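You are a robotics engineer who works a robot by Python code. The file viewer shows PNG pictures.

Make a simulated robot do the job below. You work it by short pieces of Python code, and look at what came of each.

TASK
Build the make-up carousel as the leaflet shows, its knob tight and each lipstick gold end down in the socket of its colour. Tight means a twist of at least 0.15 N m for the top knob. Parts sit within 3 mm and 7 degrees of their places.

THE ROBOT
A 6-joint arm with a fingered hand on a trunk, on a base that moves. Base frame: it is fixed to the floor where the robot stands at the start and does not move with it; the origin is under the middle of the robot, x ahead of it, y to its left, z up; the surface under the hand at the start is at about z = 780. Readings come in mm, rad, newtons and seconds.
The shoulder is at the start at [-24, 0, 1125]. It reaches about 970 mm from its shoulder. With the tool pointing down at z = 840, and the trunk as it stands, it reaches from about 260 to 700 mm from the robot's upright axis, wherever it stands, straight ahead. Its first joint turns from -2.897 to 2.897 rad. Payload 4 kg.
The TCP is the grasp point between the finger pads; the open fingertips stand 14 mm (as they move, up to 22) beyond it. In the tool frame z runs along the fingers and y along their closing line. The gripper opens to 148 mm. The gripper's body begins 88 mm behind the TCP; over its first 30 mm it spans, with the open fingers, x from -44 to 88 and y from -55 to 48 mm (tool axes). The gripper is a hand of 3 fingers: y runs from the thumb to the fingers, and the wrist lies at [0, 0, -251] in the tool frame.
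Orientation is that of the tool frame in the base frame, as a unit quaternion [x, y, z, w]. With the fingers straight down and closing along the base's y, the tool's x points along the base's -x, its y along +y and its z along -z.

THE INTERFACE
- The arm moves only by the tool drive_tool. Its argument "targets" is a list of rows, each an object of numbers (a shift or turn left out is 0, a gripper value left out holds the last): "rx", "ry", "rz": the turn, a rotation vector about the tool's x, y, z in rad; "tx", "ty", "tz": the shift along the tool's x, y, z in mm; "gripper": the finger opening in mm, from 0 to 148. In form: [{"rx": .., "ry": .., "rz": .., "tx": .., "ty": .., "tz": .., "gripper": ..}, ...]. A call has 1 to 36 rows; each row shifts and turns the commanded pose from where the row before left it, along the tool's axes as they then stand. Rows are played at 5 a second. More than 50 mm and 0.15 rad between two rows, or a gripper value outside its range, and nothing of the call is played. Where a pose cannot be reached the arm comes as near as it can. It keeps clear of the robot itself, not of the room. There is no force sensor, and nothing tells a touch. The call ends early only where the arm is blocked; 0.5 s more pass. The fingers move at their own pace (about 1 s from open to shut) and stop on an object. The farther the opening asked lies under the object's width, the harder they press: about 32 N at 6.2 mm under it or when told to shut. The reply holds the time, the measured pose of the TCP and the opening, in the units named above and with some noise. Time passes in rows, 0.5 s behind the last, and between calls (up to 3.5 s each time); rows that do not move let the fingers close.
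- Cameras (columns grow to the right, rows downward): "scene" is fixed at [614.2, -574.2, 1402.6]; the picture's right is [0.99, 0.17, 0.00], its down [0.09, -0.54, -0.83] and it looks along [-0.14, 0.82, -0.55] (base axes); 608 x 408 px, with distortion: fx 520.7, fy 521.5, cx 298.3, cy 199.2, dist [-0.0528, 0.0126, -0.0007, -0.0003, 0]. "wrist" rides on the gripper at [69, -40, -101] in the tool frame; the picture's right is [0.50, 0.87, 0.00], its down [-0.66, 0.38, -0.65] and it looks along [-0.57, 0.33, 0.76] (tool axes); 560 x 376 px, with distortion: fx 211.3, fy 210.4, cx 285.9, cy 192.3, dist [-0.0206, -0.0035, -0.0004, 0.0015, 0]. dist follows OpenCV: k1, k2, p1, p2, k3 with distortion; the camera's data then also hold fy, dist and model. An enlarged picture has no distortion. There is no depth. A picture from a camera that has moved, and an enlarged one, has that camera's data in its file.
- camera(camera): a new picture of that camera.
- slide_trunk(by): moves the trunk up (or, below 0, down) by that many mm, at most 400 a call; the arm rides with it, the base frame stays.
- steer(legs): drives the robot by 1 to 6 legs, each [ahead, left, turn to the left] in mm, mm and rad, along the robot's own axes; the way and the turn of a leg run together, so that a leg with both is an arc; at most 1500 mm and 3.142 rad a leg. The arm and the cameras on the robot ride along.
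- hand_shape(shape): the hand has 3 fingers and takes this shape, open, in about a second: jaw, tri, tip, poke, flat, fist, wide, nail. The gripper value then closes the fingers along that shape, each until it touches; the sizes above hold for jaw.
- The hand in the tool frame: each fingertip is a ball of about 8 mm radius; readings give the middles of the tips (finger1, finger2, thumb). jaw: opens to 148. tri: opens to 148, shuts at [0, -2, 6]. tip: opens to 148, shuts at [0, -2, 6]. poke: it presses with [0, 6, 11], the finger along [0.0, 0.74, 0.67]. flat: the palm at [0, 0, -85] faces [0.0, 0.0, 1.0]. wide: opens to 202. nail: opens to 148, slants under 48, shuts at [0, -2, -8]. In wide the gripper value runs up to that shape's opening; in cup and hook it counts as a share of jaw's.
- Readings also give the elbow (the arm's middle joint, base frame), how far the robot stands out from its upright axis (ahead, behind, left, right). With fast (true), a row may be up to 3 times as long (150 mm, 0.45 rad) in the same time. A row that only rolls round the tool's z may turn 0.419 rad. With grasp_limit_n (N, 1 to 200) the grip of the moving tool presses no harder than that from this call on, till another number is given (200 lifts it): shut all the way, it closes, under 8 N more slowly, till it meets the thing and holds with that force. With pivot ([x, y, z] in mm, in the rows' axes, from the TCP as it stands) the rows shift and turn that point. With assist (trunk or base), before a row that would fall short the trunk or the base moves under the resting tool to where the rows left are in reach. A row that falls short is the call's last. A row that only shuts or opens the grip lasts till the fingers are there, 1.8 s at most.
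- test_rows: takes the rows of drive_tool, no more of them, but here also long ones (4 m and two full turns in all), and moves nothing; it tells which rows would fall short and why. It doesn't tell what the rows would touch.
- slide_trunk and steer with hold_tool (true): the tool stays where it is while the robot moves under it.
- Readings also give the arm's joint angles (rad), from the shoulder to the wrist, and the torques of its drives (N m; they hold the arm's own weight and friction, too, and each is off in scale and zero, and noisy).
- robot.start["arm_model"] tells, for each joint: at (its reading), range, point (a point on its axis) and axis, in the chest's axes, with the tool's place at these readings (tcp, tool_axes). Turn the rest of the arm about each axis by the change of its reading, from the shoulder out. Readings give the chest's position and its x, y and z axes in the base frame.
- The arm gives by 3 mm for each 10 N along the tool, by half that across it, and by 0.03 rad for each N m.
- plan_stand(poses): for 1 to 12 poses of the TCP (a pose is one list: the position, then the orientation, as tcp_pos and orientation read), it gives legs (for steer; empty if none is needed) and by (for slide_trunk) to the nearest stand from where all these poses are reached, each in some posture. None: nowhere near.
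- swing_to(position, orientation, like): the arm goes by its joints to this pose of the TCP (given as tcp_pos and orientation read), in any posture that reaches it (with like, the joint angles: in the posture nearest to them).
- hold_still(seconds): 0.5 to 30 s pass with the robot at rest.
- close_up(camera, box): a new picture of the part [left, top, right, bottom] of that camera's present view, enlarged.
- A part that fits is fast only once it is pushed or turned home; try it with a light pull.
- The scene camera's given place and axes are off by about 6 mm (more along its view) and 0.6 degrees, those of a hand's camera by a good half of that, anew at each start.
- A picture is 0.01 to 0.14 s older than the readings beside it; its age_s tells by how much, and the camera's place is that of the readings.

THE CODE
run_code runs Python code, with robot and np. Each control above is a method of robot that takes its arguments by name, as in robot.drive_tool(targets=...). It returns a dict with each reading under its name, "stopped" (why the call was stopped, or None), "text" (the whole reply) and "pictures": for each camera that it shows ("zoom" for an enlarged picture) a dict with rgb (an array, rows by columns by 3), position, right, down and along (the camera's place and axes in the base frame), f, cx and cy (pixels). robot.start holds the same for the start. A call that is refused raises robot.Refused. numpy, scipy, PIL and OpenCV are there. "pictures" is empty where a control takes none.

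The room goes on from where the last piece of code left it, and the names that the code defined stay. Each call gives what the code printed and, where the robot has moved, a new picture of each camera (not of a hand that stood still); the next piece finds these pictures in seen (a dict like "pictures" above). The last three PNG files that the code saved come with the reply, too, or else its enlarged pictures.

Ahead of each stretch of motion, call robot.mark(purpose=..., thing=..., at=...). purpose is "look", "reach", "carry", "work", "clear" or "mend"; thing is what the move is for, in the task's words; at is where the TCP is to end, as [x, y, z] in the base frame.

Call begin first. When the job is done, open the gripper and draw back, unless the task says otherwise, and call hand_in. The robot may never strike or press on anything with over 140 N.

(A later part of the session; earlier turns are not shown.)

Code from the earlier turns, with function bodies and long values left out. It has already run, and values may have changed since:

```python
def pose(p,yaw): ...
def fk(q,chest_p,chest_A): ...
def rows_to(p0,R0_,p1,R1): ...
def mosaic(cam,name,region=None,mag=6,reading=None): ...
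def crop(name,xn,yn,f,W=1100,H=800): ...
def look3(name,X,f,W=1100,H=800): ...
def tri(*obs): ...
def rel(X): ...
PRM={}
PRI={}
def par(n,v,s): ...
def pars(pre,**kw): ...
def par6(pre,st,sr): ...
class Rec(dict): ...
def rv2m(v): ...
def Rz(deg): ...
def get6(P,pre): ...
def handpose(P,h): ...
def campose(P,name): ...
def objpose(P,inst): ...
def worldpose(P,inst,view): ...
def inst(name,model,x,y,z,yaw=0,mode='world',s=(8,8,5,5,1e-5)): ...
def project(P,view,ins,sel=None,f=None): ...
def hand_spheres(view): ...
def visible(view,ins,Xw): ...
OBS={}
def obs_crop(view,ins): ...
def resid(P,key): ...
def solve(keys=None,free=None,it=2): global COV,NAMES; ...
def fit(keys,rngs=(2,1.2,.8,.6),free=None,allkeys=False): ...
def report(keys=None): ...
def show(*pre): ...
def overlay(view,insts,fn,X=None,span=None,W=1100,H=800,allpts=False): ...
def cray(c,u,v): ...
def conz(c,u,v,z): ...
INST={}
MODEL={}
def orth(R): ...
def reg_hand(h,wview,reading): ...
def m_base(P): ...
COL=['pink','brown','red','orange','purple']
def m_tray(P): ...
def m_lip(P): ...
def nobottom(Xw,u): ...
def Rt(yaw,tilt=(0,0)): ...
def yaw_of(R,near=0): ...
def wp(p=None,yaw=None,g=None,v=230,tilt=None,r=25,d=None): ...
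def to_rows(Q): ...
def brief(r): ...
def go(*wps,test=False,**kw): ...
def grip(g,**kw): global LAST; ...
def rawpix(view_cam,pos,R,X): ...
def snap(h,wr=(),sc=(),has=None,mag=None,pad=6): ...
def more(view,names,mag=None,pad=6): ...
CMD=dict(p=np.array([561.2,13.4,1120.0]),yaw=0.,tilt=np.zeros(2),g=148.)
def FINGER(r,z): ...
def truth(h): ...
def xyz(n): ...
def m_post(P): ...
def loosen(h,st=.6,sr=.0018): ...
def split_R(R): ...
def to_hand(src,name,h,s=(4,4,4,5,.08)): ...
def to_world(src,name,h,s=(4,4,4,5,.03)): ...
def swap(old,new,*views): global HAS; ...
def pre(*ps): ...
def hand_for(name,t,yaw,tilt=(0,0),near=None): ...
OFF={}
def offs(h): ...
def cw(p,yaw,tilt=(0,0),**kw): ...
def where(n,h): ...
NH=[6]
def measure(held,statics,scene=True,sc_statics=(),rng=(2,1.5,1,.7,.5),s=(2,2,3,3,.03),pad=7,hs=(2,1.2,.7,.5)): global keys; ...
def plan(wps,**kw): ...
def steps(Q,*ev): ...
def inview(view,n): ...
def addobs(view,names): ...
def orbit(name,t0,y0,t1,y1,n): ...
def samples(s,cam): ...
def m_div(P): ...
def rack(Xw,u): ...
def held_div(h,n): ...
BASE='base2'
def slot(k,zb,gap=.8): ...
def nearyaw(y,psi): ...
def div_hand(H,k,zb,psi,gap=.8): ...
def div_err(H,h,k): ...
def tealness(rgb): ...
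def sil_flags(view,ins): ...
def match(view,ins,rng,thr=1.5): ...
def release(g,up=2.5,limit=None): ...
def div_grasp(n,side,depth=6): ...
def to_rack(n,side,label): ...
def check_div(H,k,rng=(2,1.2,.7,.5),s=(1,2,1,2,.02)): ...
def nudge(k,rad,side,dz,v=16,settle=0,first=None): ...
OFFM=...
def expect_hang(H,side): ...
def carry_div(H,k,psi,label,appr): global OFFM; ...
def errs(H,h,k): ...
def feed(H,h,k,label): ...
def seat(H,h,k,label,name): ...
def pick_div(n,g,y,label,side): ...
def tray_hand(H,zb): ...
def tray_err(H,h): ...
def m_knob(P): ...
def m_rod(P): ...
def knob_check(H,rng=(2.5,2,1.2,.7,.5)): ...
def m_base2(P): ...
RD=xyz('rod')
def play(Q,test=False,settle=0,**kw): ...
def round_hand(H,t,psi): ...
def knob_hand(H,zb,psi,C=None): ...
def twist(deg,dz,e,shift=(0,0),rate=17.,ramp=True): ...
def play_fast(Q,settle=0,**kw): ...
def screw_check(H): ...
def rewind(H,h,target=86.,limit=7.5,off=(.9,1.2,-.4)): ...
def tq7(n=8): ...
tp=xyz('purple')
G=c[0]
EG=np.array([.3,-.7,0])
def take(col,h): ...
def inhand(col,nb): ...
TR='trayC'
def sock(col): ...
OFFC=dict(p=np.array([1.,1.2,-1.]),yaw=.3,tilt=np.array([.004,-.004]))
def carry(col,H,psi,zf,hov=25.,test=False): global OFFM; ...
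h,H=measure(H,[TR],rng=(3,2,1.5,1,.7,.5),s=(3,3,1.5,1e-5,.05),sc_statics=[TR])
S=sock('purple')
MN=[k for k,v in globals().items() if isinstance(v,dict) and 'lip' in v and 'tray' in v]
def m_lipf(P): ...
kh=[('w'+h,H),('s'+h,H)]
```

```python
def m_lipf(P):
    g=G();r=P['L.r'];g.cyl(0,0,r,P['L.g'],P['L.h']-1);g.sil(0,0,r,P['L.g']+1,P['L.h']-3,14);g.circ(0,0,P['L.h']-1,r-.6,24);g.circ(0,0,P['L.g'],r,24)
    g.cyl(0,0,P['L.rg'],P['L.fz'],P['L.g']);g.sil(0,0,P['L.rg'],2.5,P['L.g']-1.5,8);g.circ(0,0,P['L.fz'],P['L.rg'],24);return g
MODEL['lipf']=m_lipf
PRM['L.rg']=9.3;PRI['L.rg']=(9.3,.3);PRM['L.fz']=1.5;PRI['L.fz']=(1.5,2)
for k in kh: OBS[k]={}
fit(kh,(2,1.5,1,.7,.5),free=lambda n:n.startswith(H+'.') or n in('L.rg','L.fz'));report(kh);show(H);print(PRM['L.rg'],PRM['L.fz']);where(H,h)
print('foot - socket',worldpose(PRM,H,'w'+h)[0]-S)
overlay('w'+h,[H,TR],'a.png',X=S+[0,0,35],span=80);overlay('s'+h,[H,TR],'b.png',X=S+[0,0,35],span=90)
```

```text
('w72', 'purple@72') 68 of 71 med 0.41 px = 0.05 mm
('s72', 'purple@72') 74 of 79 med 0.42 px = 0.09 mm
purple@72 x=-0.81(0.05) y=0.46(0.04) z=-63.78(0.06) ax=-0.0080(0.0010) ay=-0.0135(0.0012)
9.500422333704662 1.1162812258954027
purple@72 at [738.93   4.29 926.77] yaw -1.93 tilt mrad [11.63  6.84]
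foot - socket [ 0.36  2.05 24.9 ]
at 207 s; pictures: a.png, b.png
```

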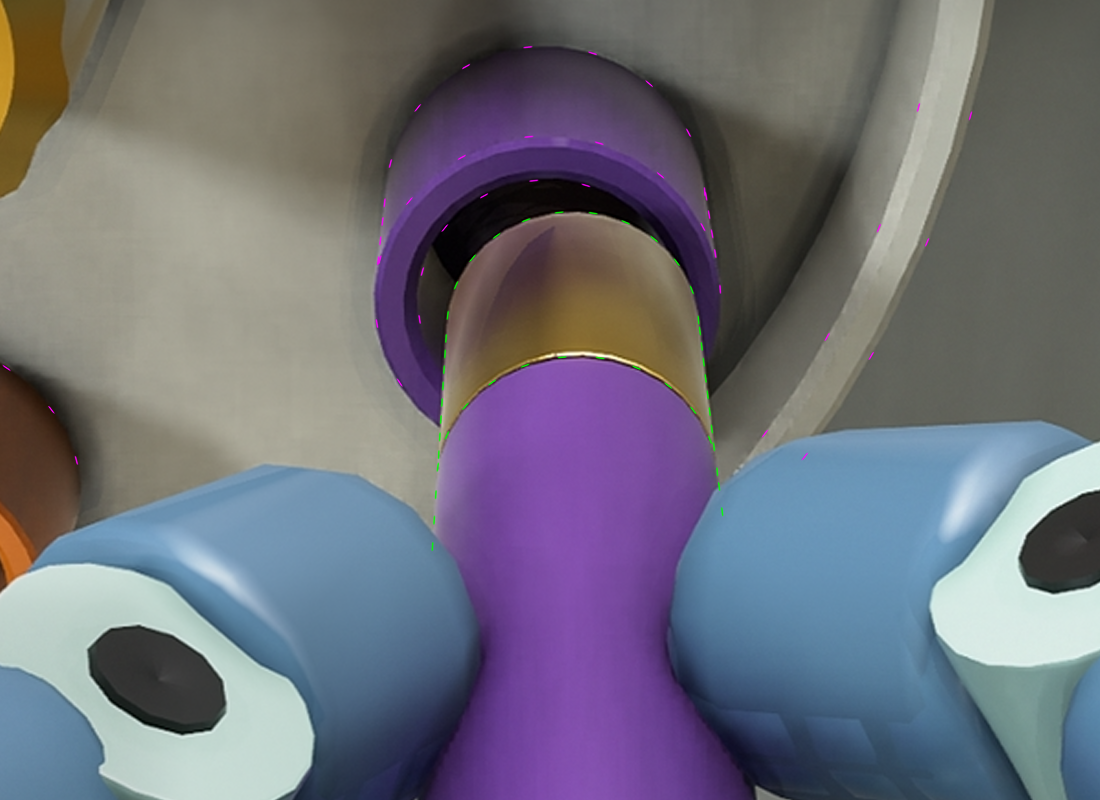

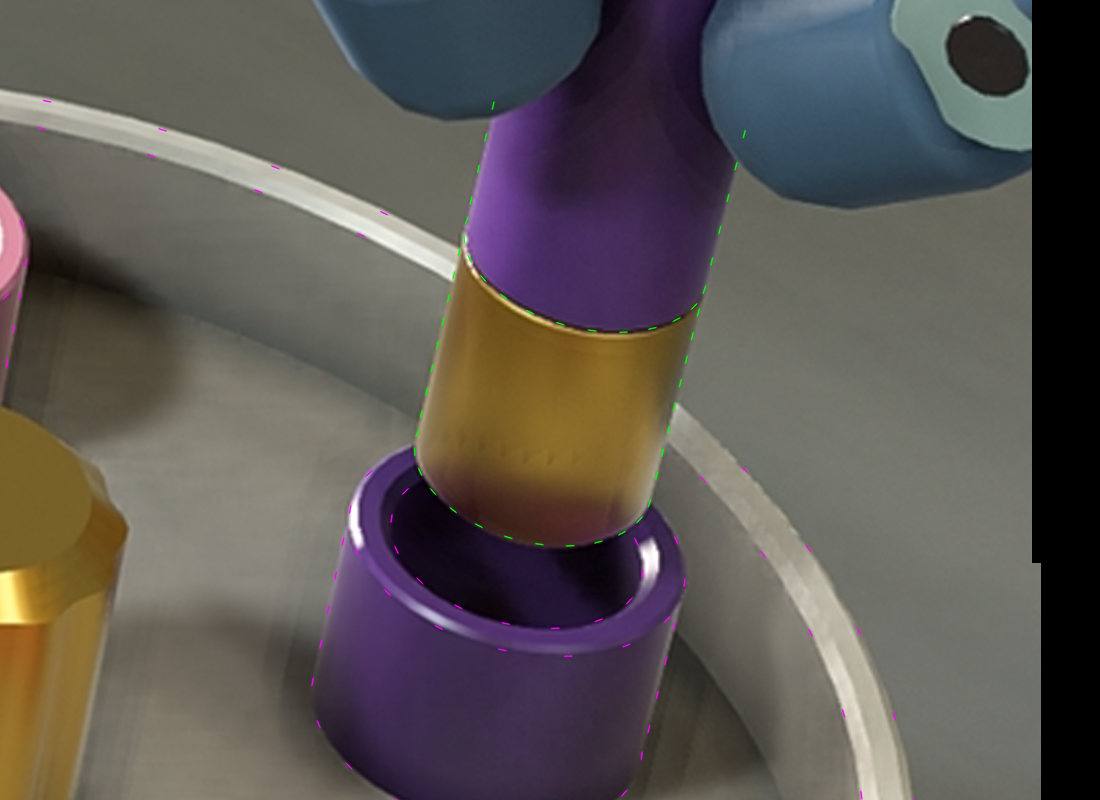

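```python
def insert(col,H,h,gain=.85,over=.6):
    S=sock(col);t,_=worldpose(PRM,H,'w'+h);hov=t[2]-S[2]
    p,y,tl=round_hand(H,S+[0,0,hov],truth(h)[1]);pt,yt,tt=truth(h)
    q0=np.r_[CMD['p'],CMD['yaw'],CMD['tilt'],CMD['g']];dq=np.r_[(p-pt)[:2]*gain,0,0,(tl-tt)*gain,0];print('correction',dq[:2],dq[4:6]*1000)
    Q=[q0]
    for z in [hov-1,hov-3.5,hov-8,hov*.35,1.5,-over]:
        q=q0+dq;q[2]+=z-hov;Q.append(q)
    robot.mark(purpose='carry',thing=col+' lipstick',at=(p-[0,0,hov]).tolist())
    return play(np.array(Q))
def check(col,H):
    h,H=measure(H,[TR],rng=(3,2,1.5,1,.7,.5),s=(3,3,3,1e-5,.05),sc_statics=[TR]);S=sock(col);d=worldpose(PRM,H,'w'+h)[0]-S;print('foot - socket',d)
    overlay('w'+h,[H,TR],'a.png',X=S+[0,0,40],span=130);overlay('s'+h,[H,TR],'b.png',X=S+[0,0,40],span=160);return h,H,d
OFFC=dict(p=np.array([1.4,1.7,-1.4]),yaw=.45,tilt=np.array([.001,-.003]))
r=insert('purple',H,h);h,H,d=check('purple',H)
```

```text
correction [-0.67 -1.11] [-9.89 -5.81]
6 rows
t 208.9 tcp [737.9   0.3 965.4] -cmd [ 1.24  1.86 -1.23] yaw -67.57 (cmd -68.30) tilt mrad [17.19 -6.69] gap 14.6 stopped None
   tips [[14.7, 8.4, 5.4], [-12.1, 6.4, 5.2], [0.6, -13.4, 5.1]] tq [1.73, -25.97, -0.35, -8.2, 0.09, -0.09, -0.09] q [0.391, 0.796, 0.0, 1.072, 0.077, 1.143, -0.269]
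hand 73 (array([0.23, 0.97, 0.25]), array([ 2.81, -1.3 , -2.77]))
purple@73 at [738.88   2.97 901.86] yaw -1.99 tilt mrad [ 9.4  12.97]
purple@73 x=-1.34(0.08) y=-0.13(0.06) z=-63.95(0.09) ax=-0.0231(0.0014) ay=-0.0019(0.0017)
('w73', 'trayC') 208 of 235 med 0.57 px = 0.07 mm
('w73', 'purple@73') 42 of 46 med 0.32 px = 0.04 mm
('s73', 'purple@73') 49 of 52 med 0.64 px = 0.15 mm
true-cmd [ 2.37  2.07 -0.85] yaw 0.49 tilt mrad [ 1.68 -8.71]
foot - socket [ 0.31  0.73 -0.01]
at 209 s; pictures: scene, wrist, a.png, b.png
```

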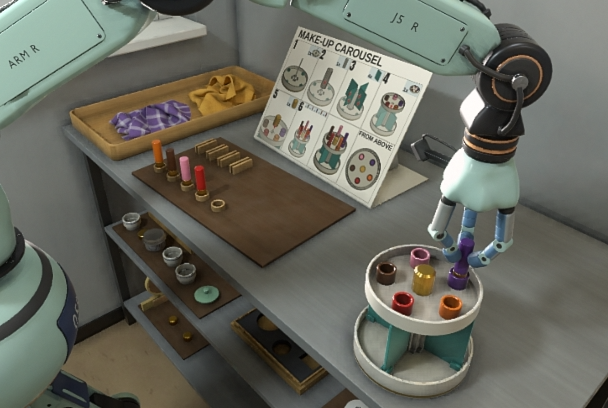

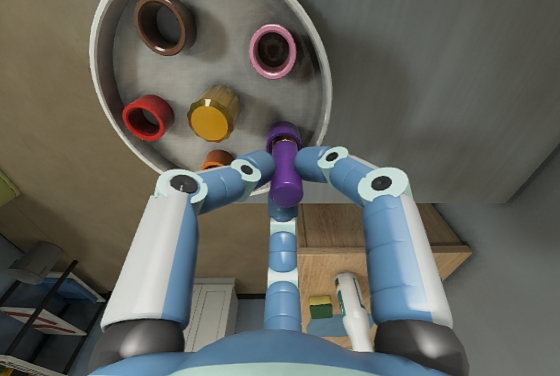

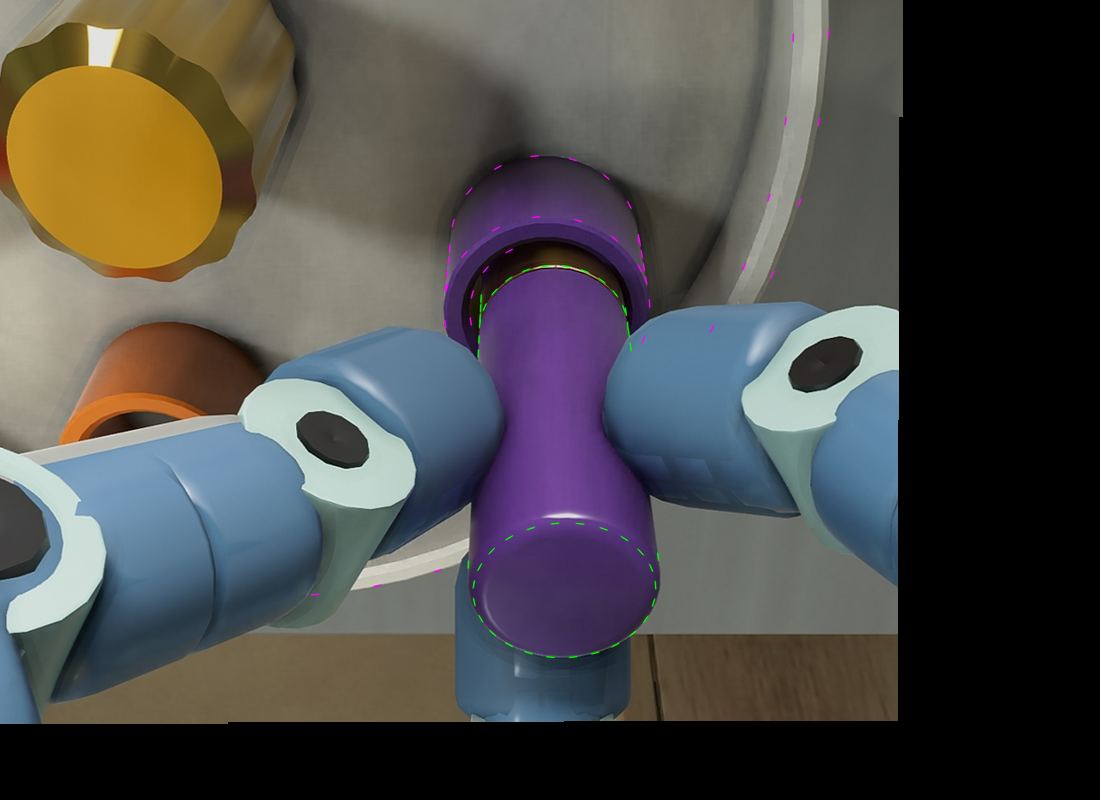

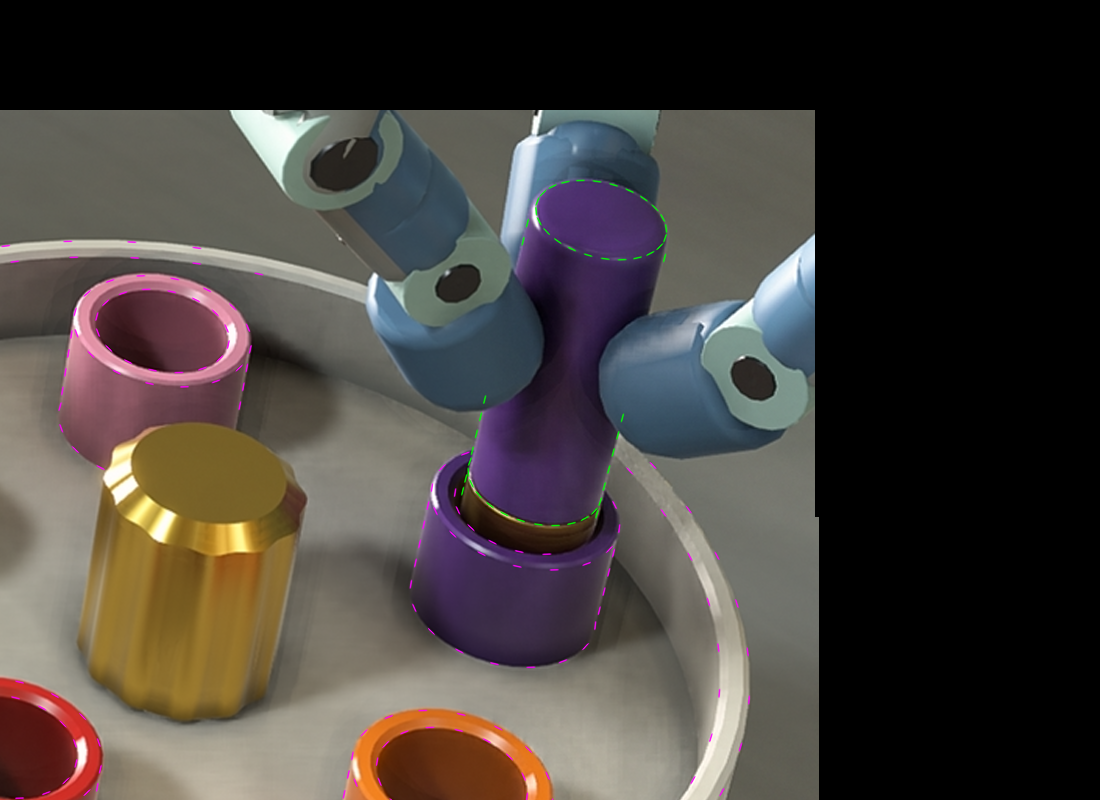

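```python
EG=np.array([-1.3,.8,0]);OFFM=dict(p=np.array([.9,.5,-2.8]),yaw=.5,tilt=np.array([.005,-.003]))
def seat(col,H,h):
    to_world(H,col+'S',h,s=(1,1,1,1e-5,.03));swap(H,col+'S')
def fetch(prev,col,nb,psi=-66.,zc=1012.,test=False):
    p0=CMD['p'].copy();OFF.update({k:np.copy(v) for k,v in OFFM.items()})
    tp=xyz(col);g=np.r_[(tp-Rz(psi)@EG)[:2],851.];u=(g-p0)[:2];u/=np.linalg.norm(u)
    up=np.r_[p0[:2],zc];far=up+np.r_[u*130,0]
    Q=plan([wp(up,CMD['yaw'],v=150,r=15),wp(far,CMD['yaw']+(psi-CMD['yaw'])*.22,r=50),cw(g+[0,0,58],psi,r=28),cw(g,psi,v=110)]);Q[:,6]=39
    print(np.round(Q[:,:4],1))
    if test: return play(Q,test=True)
    robot.mark(purpose='clear',thing=prev+' lipstick',at=up.tolist())
    q0=np.r_[CMD['p'],CMD['yaw'],CMD['tilt'],CMD['g']];q1=q0.copy();q1[6]=39
    r=play(np.array([q0,q1]));rad=np.array([np.hypot(t[0],t[1]) for t in r['fingertips']]);print('tip radii',rad);assert rad.min()>24
    robot.mark(purpose='reach',thing=col+' lipstick',at=g.tolist())
    r=play(Q)
    NH[0]+=1;h=str(NH[0]);snap(h,wr=[col]+nb,sc=[prev+'S',TR]);loosen(h)
    ks=addobs('w'+h,[col]+nb);fit(ks,(2,1.2,.7,.5),free=pre('h_'+h));report(ks);offs(h);print(truth(h))
    kp=addobs('s'+h,[prev+'S']);fit(kp,(2,1.2,.7,.5),free=pre(prev+'S'));report(kp);show(prev+'S');print('in socket',xyz(prev+'S')-sock(prev))
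    overlay('s'+h,[TR,prev+'S',BASE],'b.png',X=RD+[0,0,0],span=260);overlay('w'+h,[col]+nb,'a.png',X=tp+[0,0,45],span=130)
    return h
seat('purple',H,h)
for c in ['red','pink','brown','orange']: pass
h=fetch('purple','red',['pink'])
```

```text
[[ 736.7   -1.6  966.6  -68.3]
 [ 736.7   -1.6  977.5  -68.3]
 [ 735.2   -0.6 1005.6  -68.3]
 [ 710.4   15.9 1012.   -68.2]
 [ 672.8   40.7 1012.   -68. ]
 [ 634.7   66.  1010.   -67.8]
 [ 596.9   91.  1003.5  -67.7]
 [ 559.5  115.6  993.6  -67.6]
 [ 522.2  140.3  983.7  -67.4]
 [ 484.9  164.9  973.7  -67.3]
 [ 447.6  189.5  963.7  -67.2]
 [ 410.3  214.1  953.7  -67. ]
 [ 372.9  238.8  943.8  -66.9]
 [ 335.6  263.4  933.8  -66.8]
 [ 298.3  288.   923.8  -66.7]
 [ 264.6  310.3  912.3  -66.5]
 [ 253.4  317.6  886.7  -66.5]
 [ 253.4  317.7  864.7  -66.5]
 [ 253.4  317.7  853.8  -66.5]]
1 rows
t 210.0 tcp [739.3   0.6 965.4] -cmd [ 2.64  2.16 -1.23] yaw -67.57 (cmd -68.30) tilt mrad [17.19 -6.69] gap 39.7 stopped None
   tips [[24.3, 13.2, 5.1], [-24.2, 13.9, 6.2], [0.0, -26.8, 5.5]] tq [1.94, -27.03, -0.46, -8.76, 0.12, 0.05, -0.09] q [0.391, 0.796, 0.0, 1.072, 0.077, 1.143, -0.269]
tip radii [27.65 27.91 26.8 ]
18 rows
t 214.0 tcp [253.7 316.8 852.3] -cmd [ 0.34 -0.86 -1.5 ] yaw -65.92 (cmd -66.50) tilt mrad [-2.77 -0.59] gap 39.7 stopped None
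   tips [[24.3, 13.2, 5.1], [-24.2, 13.9, 6.2], [0.0, -26.8, 5.5]] tq [-0.74, -20.39, -0.29, -5.17, 0.13, -0.06, -0.03] q [-0.672, 0.572, 0.0, 1.997, -0.182, 0.48, 0.946]
hand 74 (array([-1.42, -0.45, -0.66]), array([-3.48,  2.99,  1.87]))
('w74', 'red') 64 of 64 med 0.47 px = 0.05 mm
('w74', 'pink') 58 of 62 med 0.33 px = 0.04 mm
true-cmd [ 0.01 -0.8  -1.97] yaw 0.61 tilt mrad [-1.32 -3.8 ]
(array([253.36, 316.87, 851.83]), np.float64(-65.89031097406962), array([-0.01, -0.  ]))
('s74', 'purpleS') 67 of 68 med 0.41 px = 0.09 mm
purpleS x=739.22(0.19) y=3.05(0.68) z=902.14(0.61) ax=0.0133(0.0056) ay=0.0001(0.0026)
in socket [0.65 0.81 0.27]
at 214 s; pictures: scene, wrist, b.png, a.png
```

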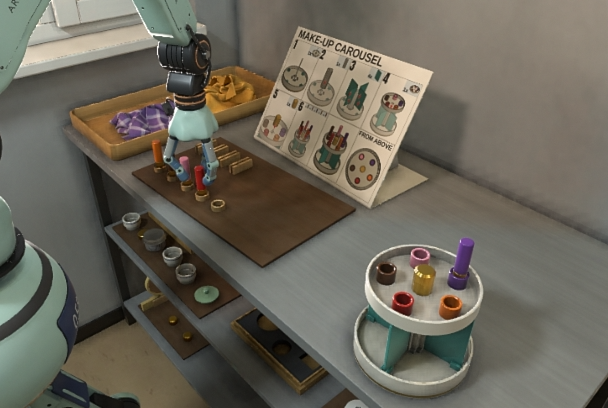

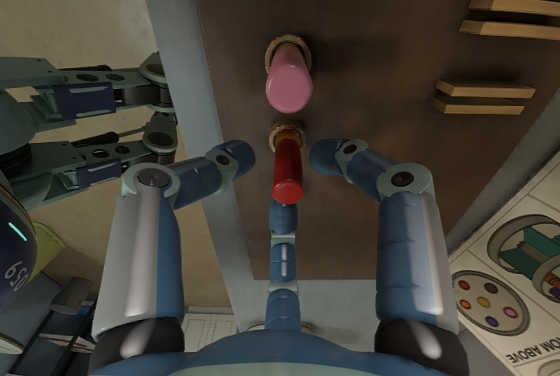

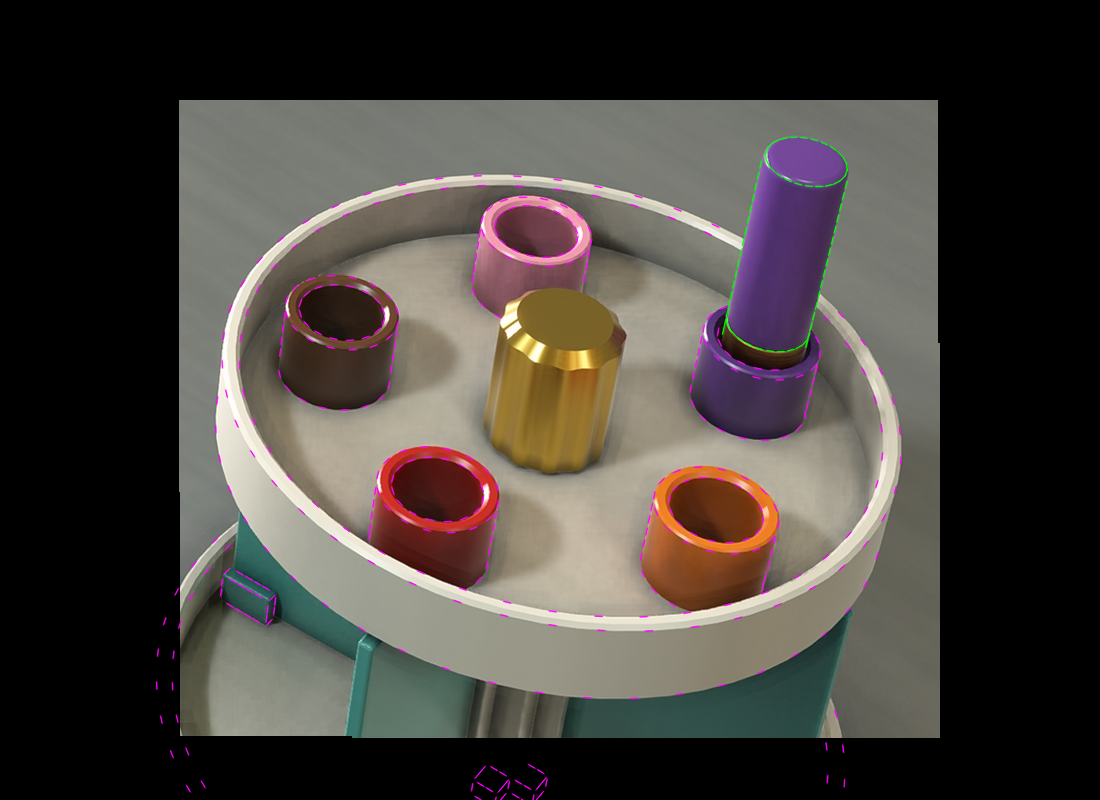

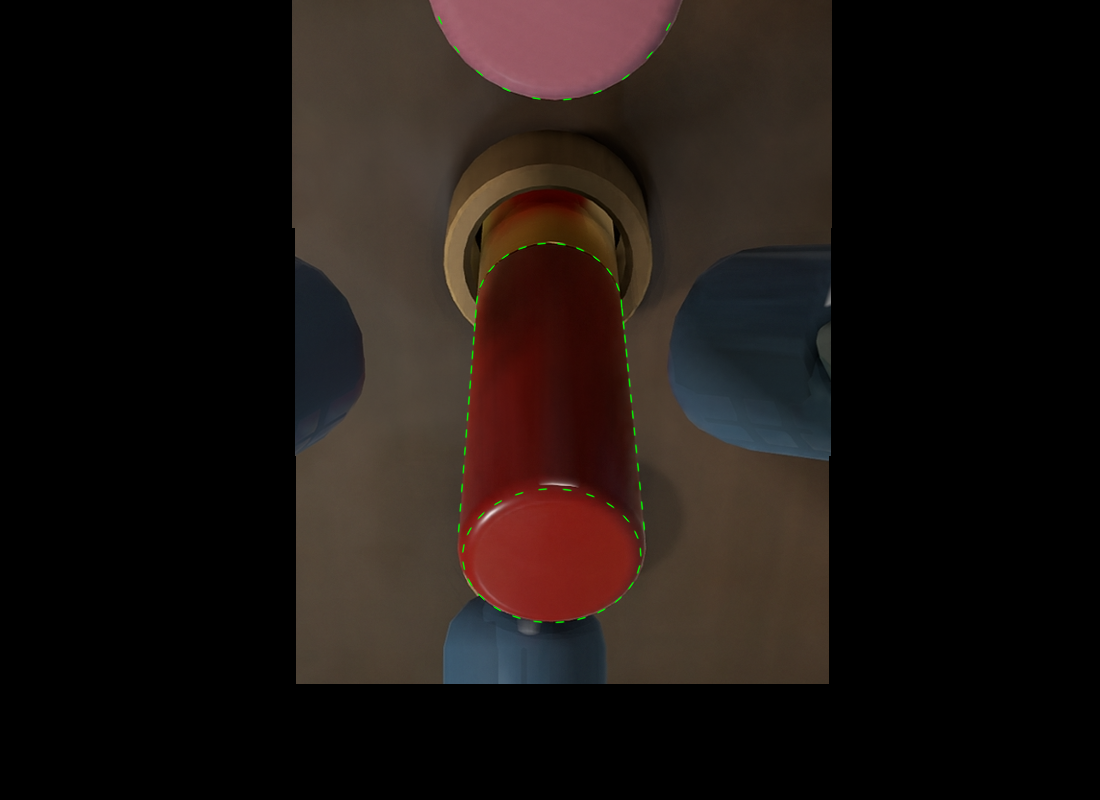

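```python
def pick_carry(col,nb,h,psi,zf):
    robot.mark(purpose='reach',thing=col+' lipstick',at=truth(h)[0].tolist())
    r=take(col,h);assert 11<r['finger_gap']<21,r['finger_gap']
    h,H=inhand(col,nb);INST[H]['model']='lipf'
    assert np.hypot(PRM[H+'.ax'],PRM[H+'.ay'])<.06
    r=carry(col,H,psi,zf);return check(col,H)
h,H,d=pick_carry('red',['pink'],h,-92.,952)
```

```text
off centre [0.9 1.3 0. ]
3 rows
t 215.9 tcp [253.9 318.  849.9] -cmd [-0.13 -0.64 -3.9 ] yaw -65.76 (cmd -66.50) tilt mrad [-3.36  2.17] gap 16.0 stopped None
   tips [[15.0, 9.3, 5.2], [-12.4, 7.1, 4.8], [0.2, -14.1, 5.0]] tq [-0.1, -20.57, -0.2, -5.64, 0.1, 0.02, -0.09] q [-0.672, 0.572, 0.0, 1.993, -0.18, 0.48, 0.944]
hand 75 (array([-1.46, -1.5 ,  2.8 ]), array([ 0.33,  0.07, -2.09]))
('w75', 'pink') 60 of 62 med 0.35 px = 0.04 mm
('w75', 'red@75') 43 of 44 med 0.66 px = 0.07 mm
('s75', 'red@75') 50 of 51 med 0.55 px = 0.19 mm
red@75 x=-0.56(0.09) y=0.72(0.07) z=-65.56(0.07) ax=0.0014(0.0014) ay=-0.0198(0.0016)
red@75 at [254.22 318.64 785.47] yaw 0.00 tilt mrad [-19.84  -6.78]
true-cmd [-0.06 -0.65 -2.77] yaw 0.59 tilt mrad [ 2.68 -0.37]
[[ 254.   318.6  853.8  -66.5]
 [ 254.   318.6  864.8  -66.5]
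 [ 254.3  318.4  889.   -66.5]
 [ 270.6  303.   908.3  -67.9]
 [ 301.1  274.2  920.4  -70.6]
 [ 333.1  243.8  933.   -73.4]
 [ 365.2  213.4  945.7  -76.2]
 [ 397.3  183.1  958.3  -79. ]
 [ 429.4  152.7  971.   -81.8]
 [ 461.4  122.4  983.7  -84.6]
 [ 493.5   92.   996.3  -87.4]
 [ 525.5   61.8 1008.3  -90.1]
 [ 556.8   32.3 1015.8  -91.8]
 [ 587.     4.  1018.8  -92.4]
 [ 616.2  -23.3 1018.9  -92.4]
 [ 644.9  -50.2 1018.9  -92.4]
 [ 660.2  -64.5 1004.7  -92.4]
 [ 660.3  -64.6  993.9  -92.4]]
18 rows
t 219.8 tcp [661.4 -63.9 991.6] -cmd [ 1.09  0.74 -2.29] yaw -91.62 (cmd -92.45) tilt mrad [22.55 -5.98] gap 16.4 stopped None
   tips [[15.0, 9.3, 5.2], [-12.4, 7.1, 4.8], [0.0, -14.0, 4.5]] tq [1.67, -23.52, -0.27, -8.2, 0.0, -0.03, -0.02] q [0.489, 0.541, 0.0, 1.487, 0.099, 0.993, 0.028]
hand 76 (array([ 2.26, -0.45,  0.67]), array([-0.53,  0.75,  0.12]))
red@76 at [664.66 -61.92 925.83] yaw -25.80 tilt mrad [15.19 -1.15]
red@76 x=-1.36(0.06) y=0.99(0.04) z=-65.56(0.10) ax=-0.0027(0.0010) ay=-0.0058(0.0013)
('w76', 'trayC') 217 of 245 med 0.50 px = 0.07 mm
('w76', 'red@76') 68 of 71 med 0.42 px = 0.05 mm
('s76', 'red@76') 70 of 77 med 0.59 px = 0.12 mm
true-cmd [ 3.05  0.01 -2.54] yaw 0.74 tilt mrad [ 2.03 -7.78]
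foot - socket [ 2.25 -0.82 23.88]
at 220 s; pictures: scene, wrist, a.png, b.png
```

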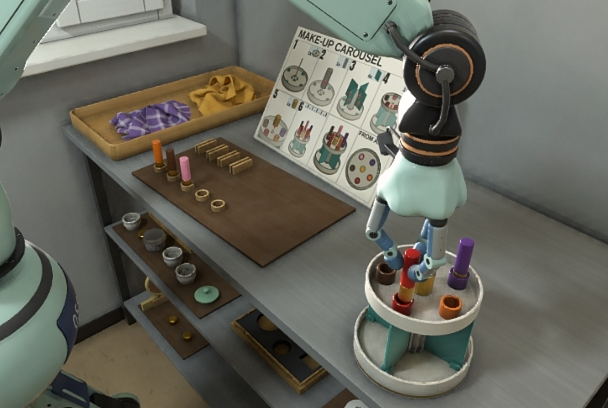

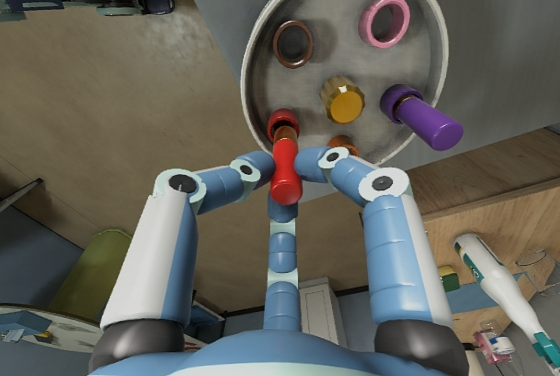

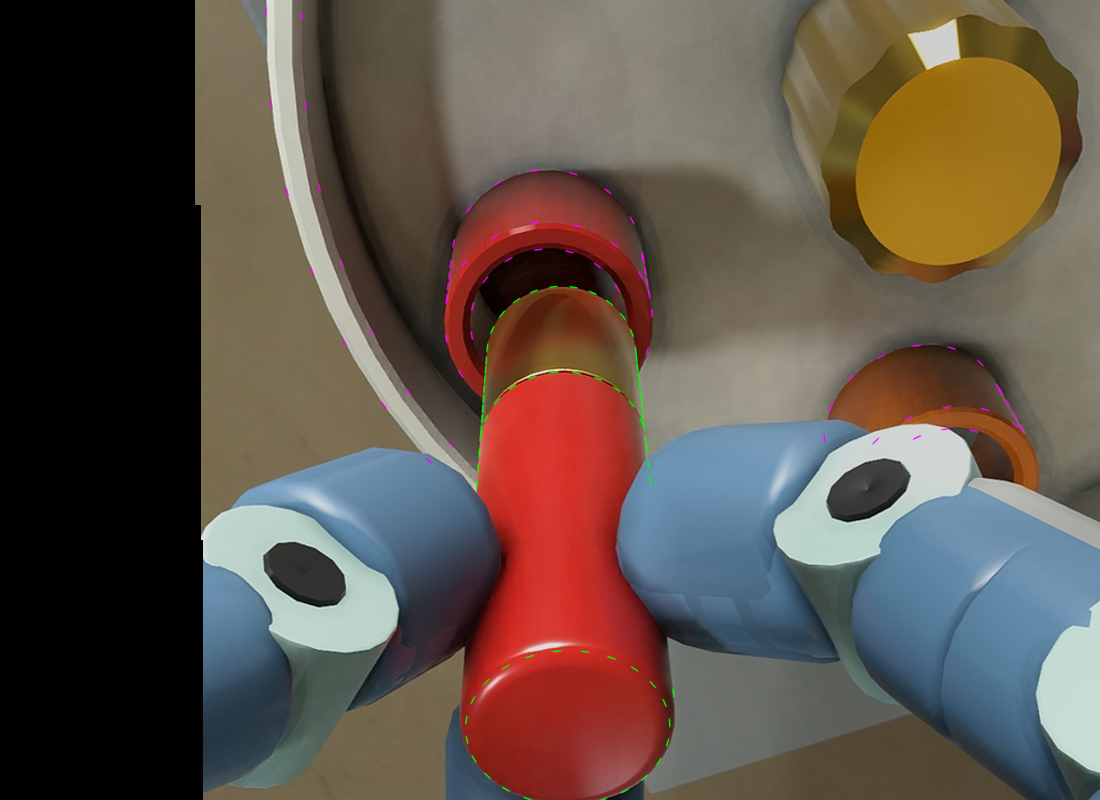

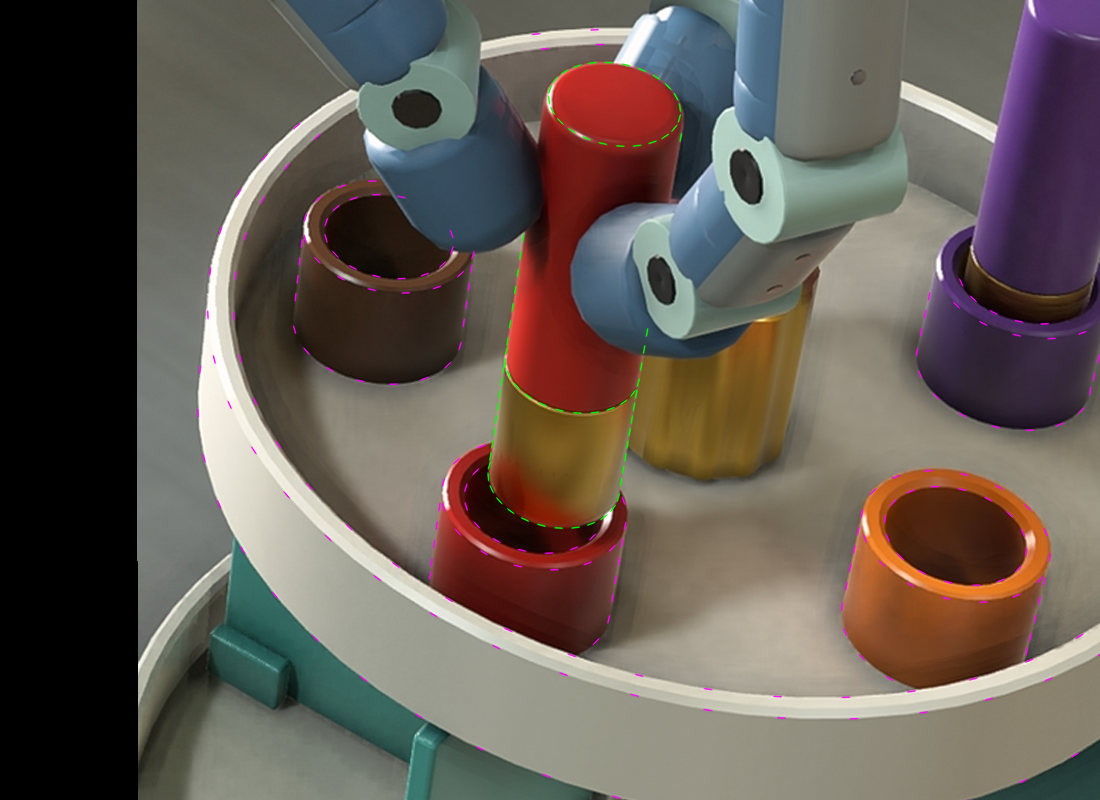

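```python
r=insert('red',H,h,gain=.95);h,H,d=check('red',H)
```

```text
correction [-2.07  1.73] [-14.43   1.09]
6 rows
t 221.5 tcp [659.3 -62.2 969.2] -cmd [ 1.06  0.71 -0.21] yaw -91.94 (cmd -92.45) tilt mrad [5.7  2.73] gap 16.3 stopped None
   tips [[15.0, 9.3, 5.2], [-12.4, 7.1, 4.8], [0.0, -14.0, 4.5]] tq [2.15, -23.28, -0.38, -8.0, 0.1, -0.04, -0.09] q [0.475, 0.569, 0.0, 1.508, 0.082, 0.948, 0.056]
hand 77 (array([ 0.7 , -0.49, -1.28]), array([ 0.24, -1.03, -2.16]))
red@77 at [661.37 -60.09 901.98] yaw -26.19 tilt mrad [ 3.26 18.97]
red@77 x=-1.67(0.08) y=0.42(0.06) z=-65.79(0.09) ax=-0.0170(0.0013) ay=-0.0020(0.0017)
('w77', 'trayC') 191 of 213 med 0.50 px = 0.06 mm
('w77', 'red@77') 42 of 46 med 0.41 px = 0.05 mm
('s77', 'red@77') 48 of 52 med 0.61 px = 0.13 mm
true-cmd [ 2.77  0.87 -1.65] yaw 0.35 tilt mrad [ 0.17 -2.96]
foot - socket [-1.03  1.02  0.02]
at 222 s; pictures: scene, wrist, a.png, b.png
```

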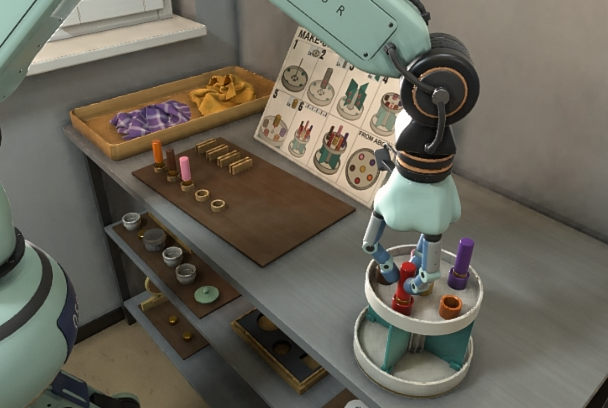

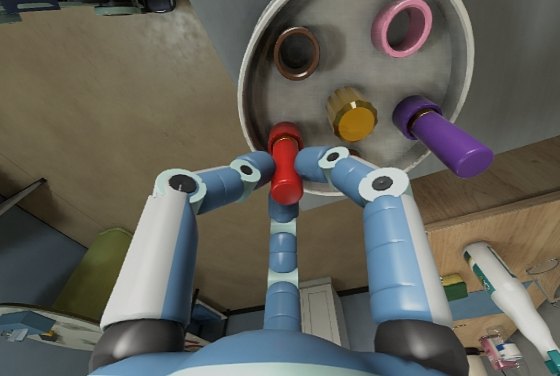

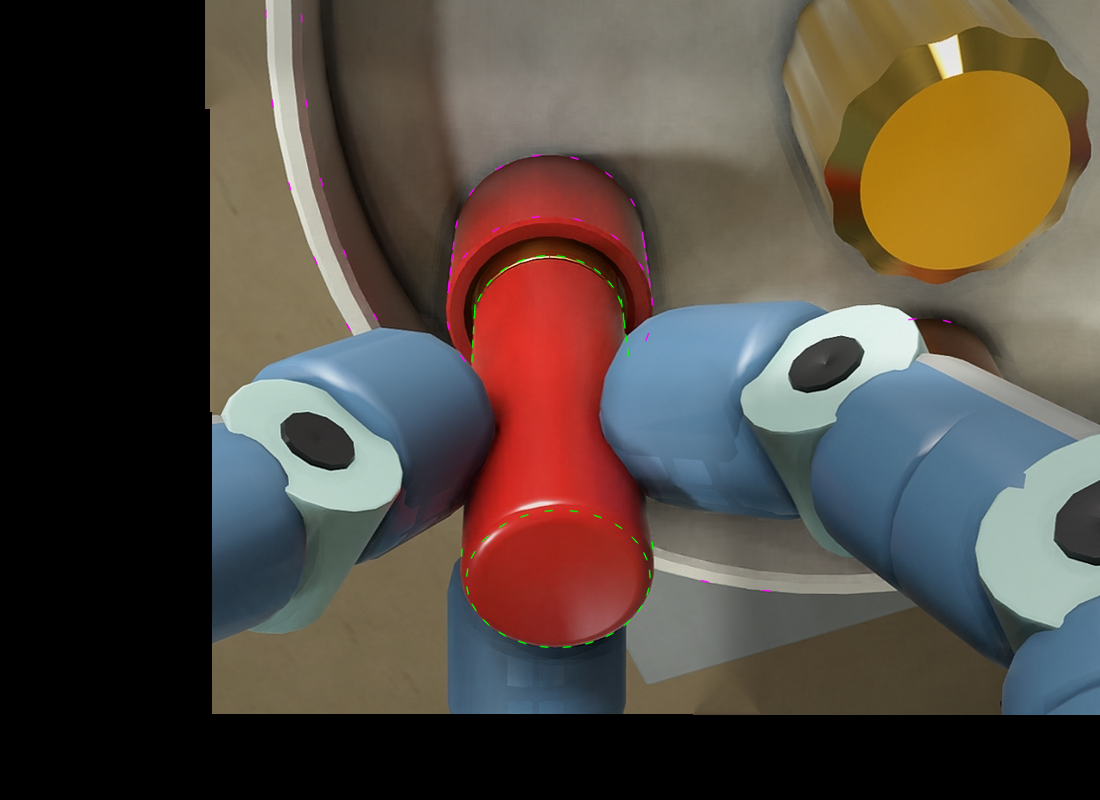

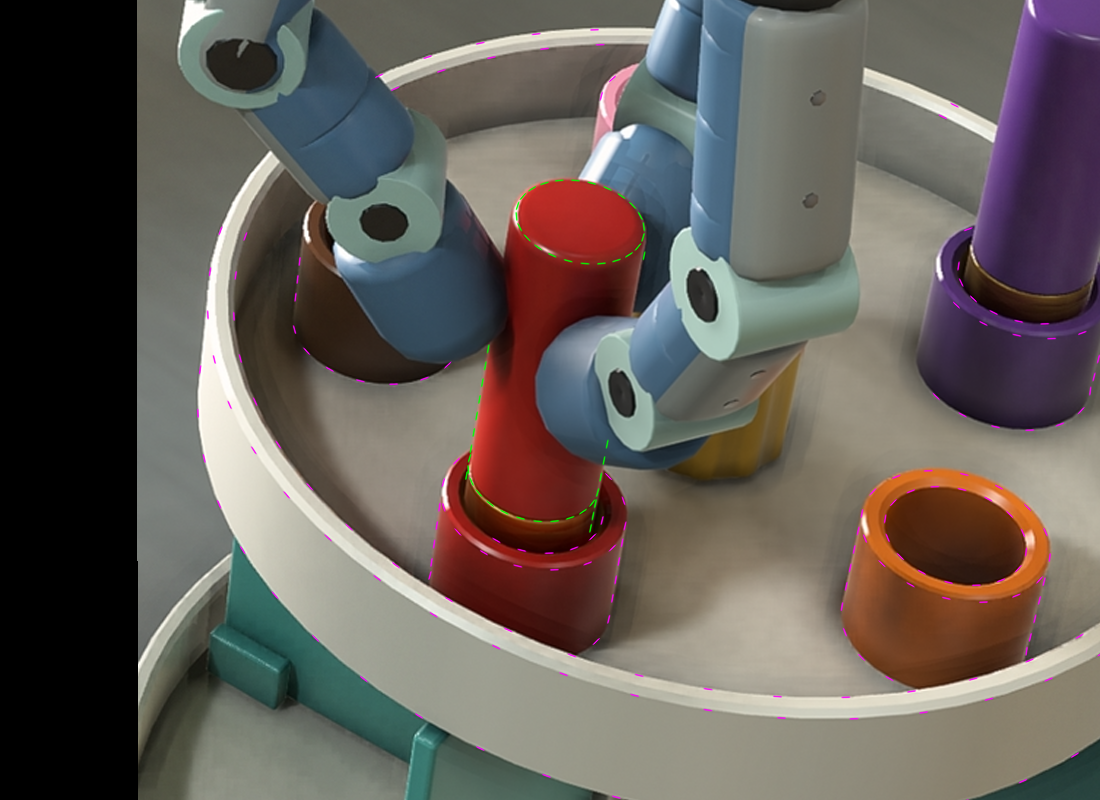

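```python
OFFM=dict(p=np.array([.3,-.3,-2.4]),yaw=.55,tilt=np.array([.002,-.002]));OFFC=dict(p=np.array([2.3,1.2,-1.7]),yaw=.5,tilt=np.array([.001,-.005]))
def pick_carry(col,nb,h,psi,zf):
    robot.mark(purpose='reach',thing=col+' lipstick',at=truth(h)[0].tolist())
    r=take(col,h);assert 11<r['finger_gap']<21,r['finger_gap']
    h,H=inhand(col,nb);INST[H]['model']='lipf'
    assert np.hypot(PRM[H+'.ax'],PRM[H+'.ay'])<.06
    PRM[H+'.x']+=.6*58*PRM[H+'.ay'];PRM[H+'.y']-=.6*58*PRM[H+'.ax'];PRM[H+'.ax']*=.4;PRM[H+'.ay']*=.4   # it swings back once out of the holder
    r=carry(col,H,psi,zf);return check(col,H)
seat('red',H,h)
h=fetch('red','pink',['brown'],zc=1014.)
```

```text
[[ 658.2  -62.9  969.4  -92.4]
 [ 658.2  -62.9  979.9  -92.4]
 [ 657.   -61.8 1007.3  -92.4]
 [ 635.9  -42.3 1014.   -91.1]
 [ 603.6  -12.5 1014.   -89.1]
 [ 570.5   17.9 1012.4  -87.1]
 [ 537.8   48.1 1006.5  -85.2]
 [ 505.4   77.9  997.4  -83.4]
 [ 473.   107.7  988.   -81.5]
 [ 440.7  137.5  978.6  -79.7]
 [ 408.4  167.3  969.2  -77.9]
 [ 376.   197.1  959.8  -76. ]
 [ 343.7  226.9  950.4  -74.2]
 [ 311.4  256.7  941.   -72.3]
 [ 279.   286.5  931.6  -70.5]
 [ 246.7  316.3  922.2  -68.7]
 [ 218.   342.7  910.6  -67. ]
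 [ 209.4  350.7  885.4  -66.6]
 [ 209.4  350.7  863.9  -66.6]
 [ 209.4  350.7  853.4  -66.6]]
1 rows
t 222.7 tcp [659.3 -62.2 969.2] -cmd [ 1.06  0.71 -0.21] yaw -91.94 (cmd -92.45) tilt mrad [5.7  2.73] gap 41.2 stopped None
   tips [[24.3, 13.5, 5.9], [-22.9, 13.6, 5.0], [-0.5, -28.6, 5.3]] tq [2.01, -23.35, -0.44, -8.05, 0.11, 0.0, -0.09] q [0.475, 0.569, 0.0, 1.508, 0.082, 0.948, 0.056]
tip radii [27.8  26.63 28.6 ]
19 rows
t 227.0 tcp [208.3 346.5 851.2] -cmd [-1.06 -4.18 -2.2 ] yaw -66.01 (cmd -66.55) tilt mrad [ 0.09 -7.21] gap 41.3 stopped None
   tips [[24.3, 13.5, 5.9], [-22.9, 13.6, 5.0], [-0.5, -28.6, 5.3]] tq [-0.13, -21.4, -0.25, -5.32, 0.07, -0.07, -0.15] q [-0.787, 0.606, 0.0, 1.946, -0.206, 0.503, 1.084]
hand 78 (array([-0.83,  0.58, -0.9 ]), array([ 0.24,  2.35, -1.62]))
('w78', 'pink') 63 of 64 med 0.56 px = 0.06 mm
('w78', 'brown') 60 of 62 med 0.69 px = 0.08 mm
true-cmd [-1.24 -2.97 -2.59] yaw 0.58 tilt mrad [ 5.26 -9.2 ]
(array([208.11, 347.71, 850.81]), np.float64(-65.96708484358176), array([ 0.  , -0.01]))
('s78', 'redS') 66 of 68 med 0.42 px = 0.09 mm
redS x=661.94(0.13) y=-59.96(0.63) z=901.69(0.65) ax=0.0130(0.0045) ay=0.0045(0.0023)
in socket [-0.46  1.14 -0.26]
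at 227 s; pictures: scene, wrist, b.png, a.png
```

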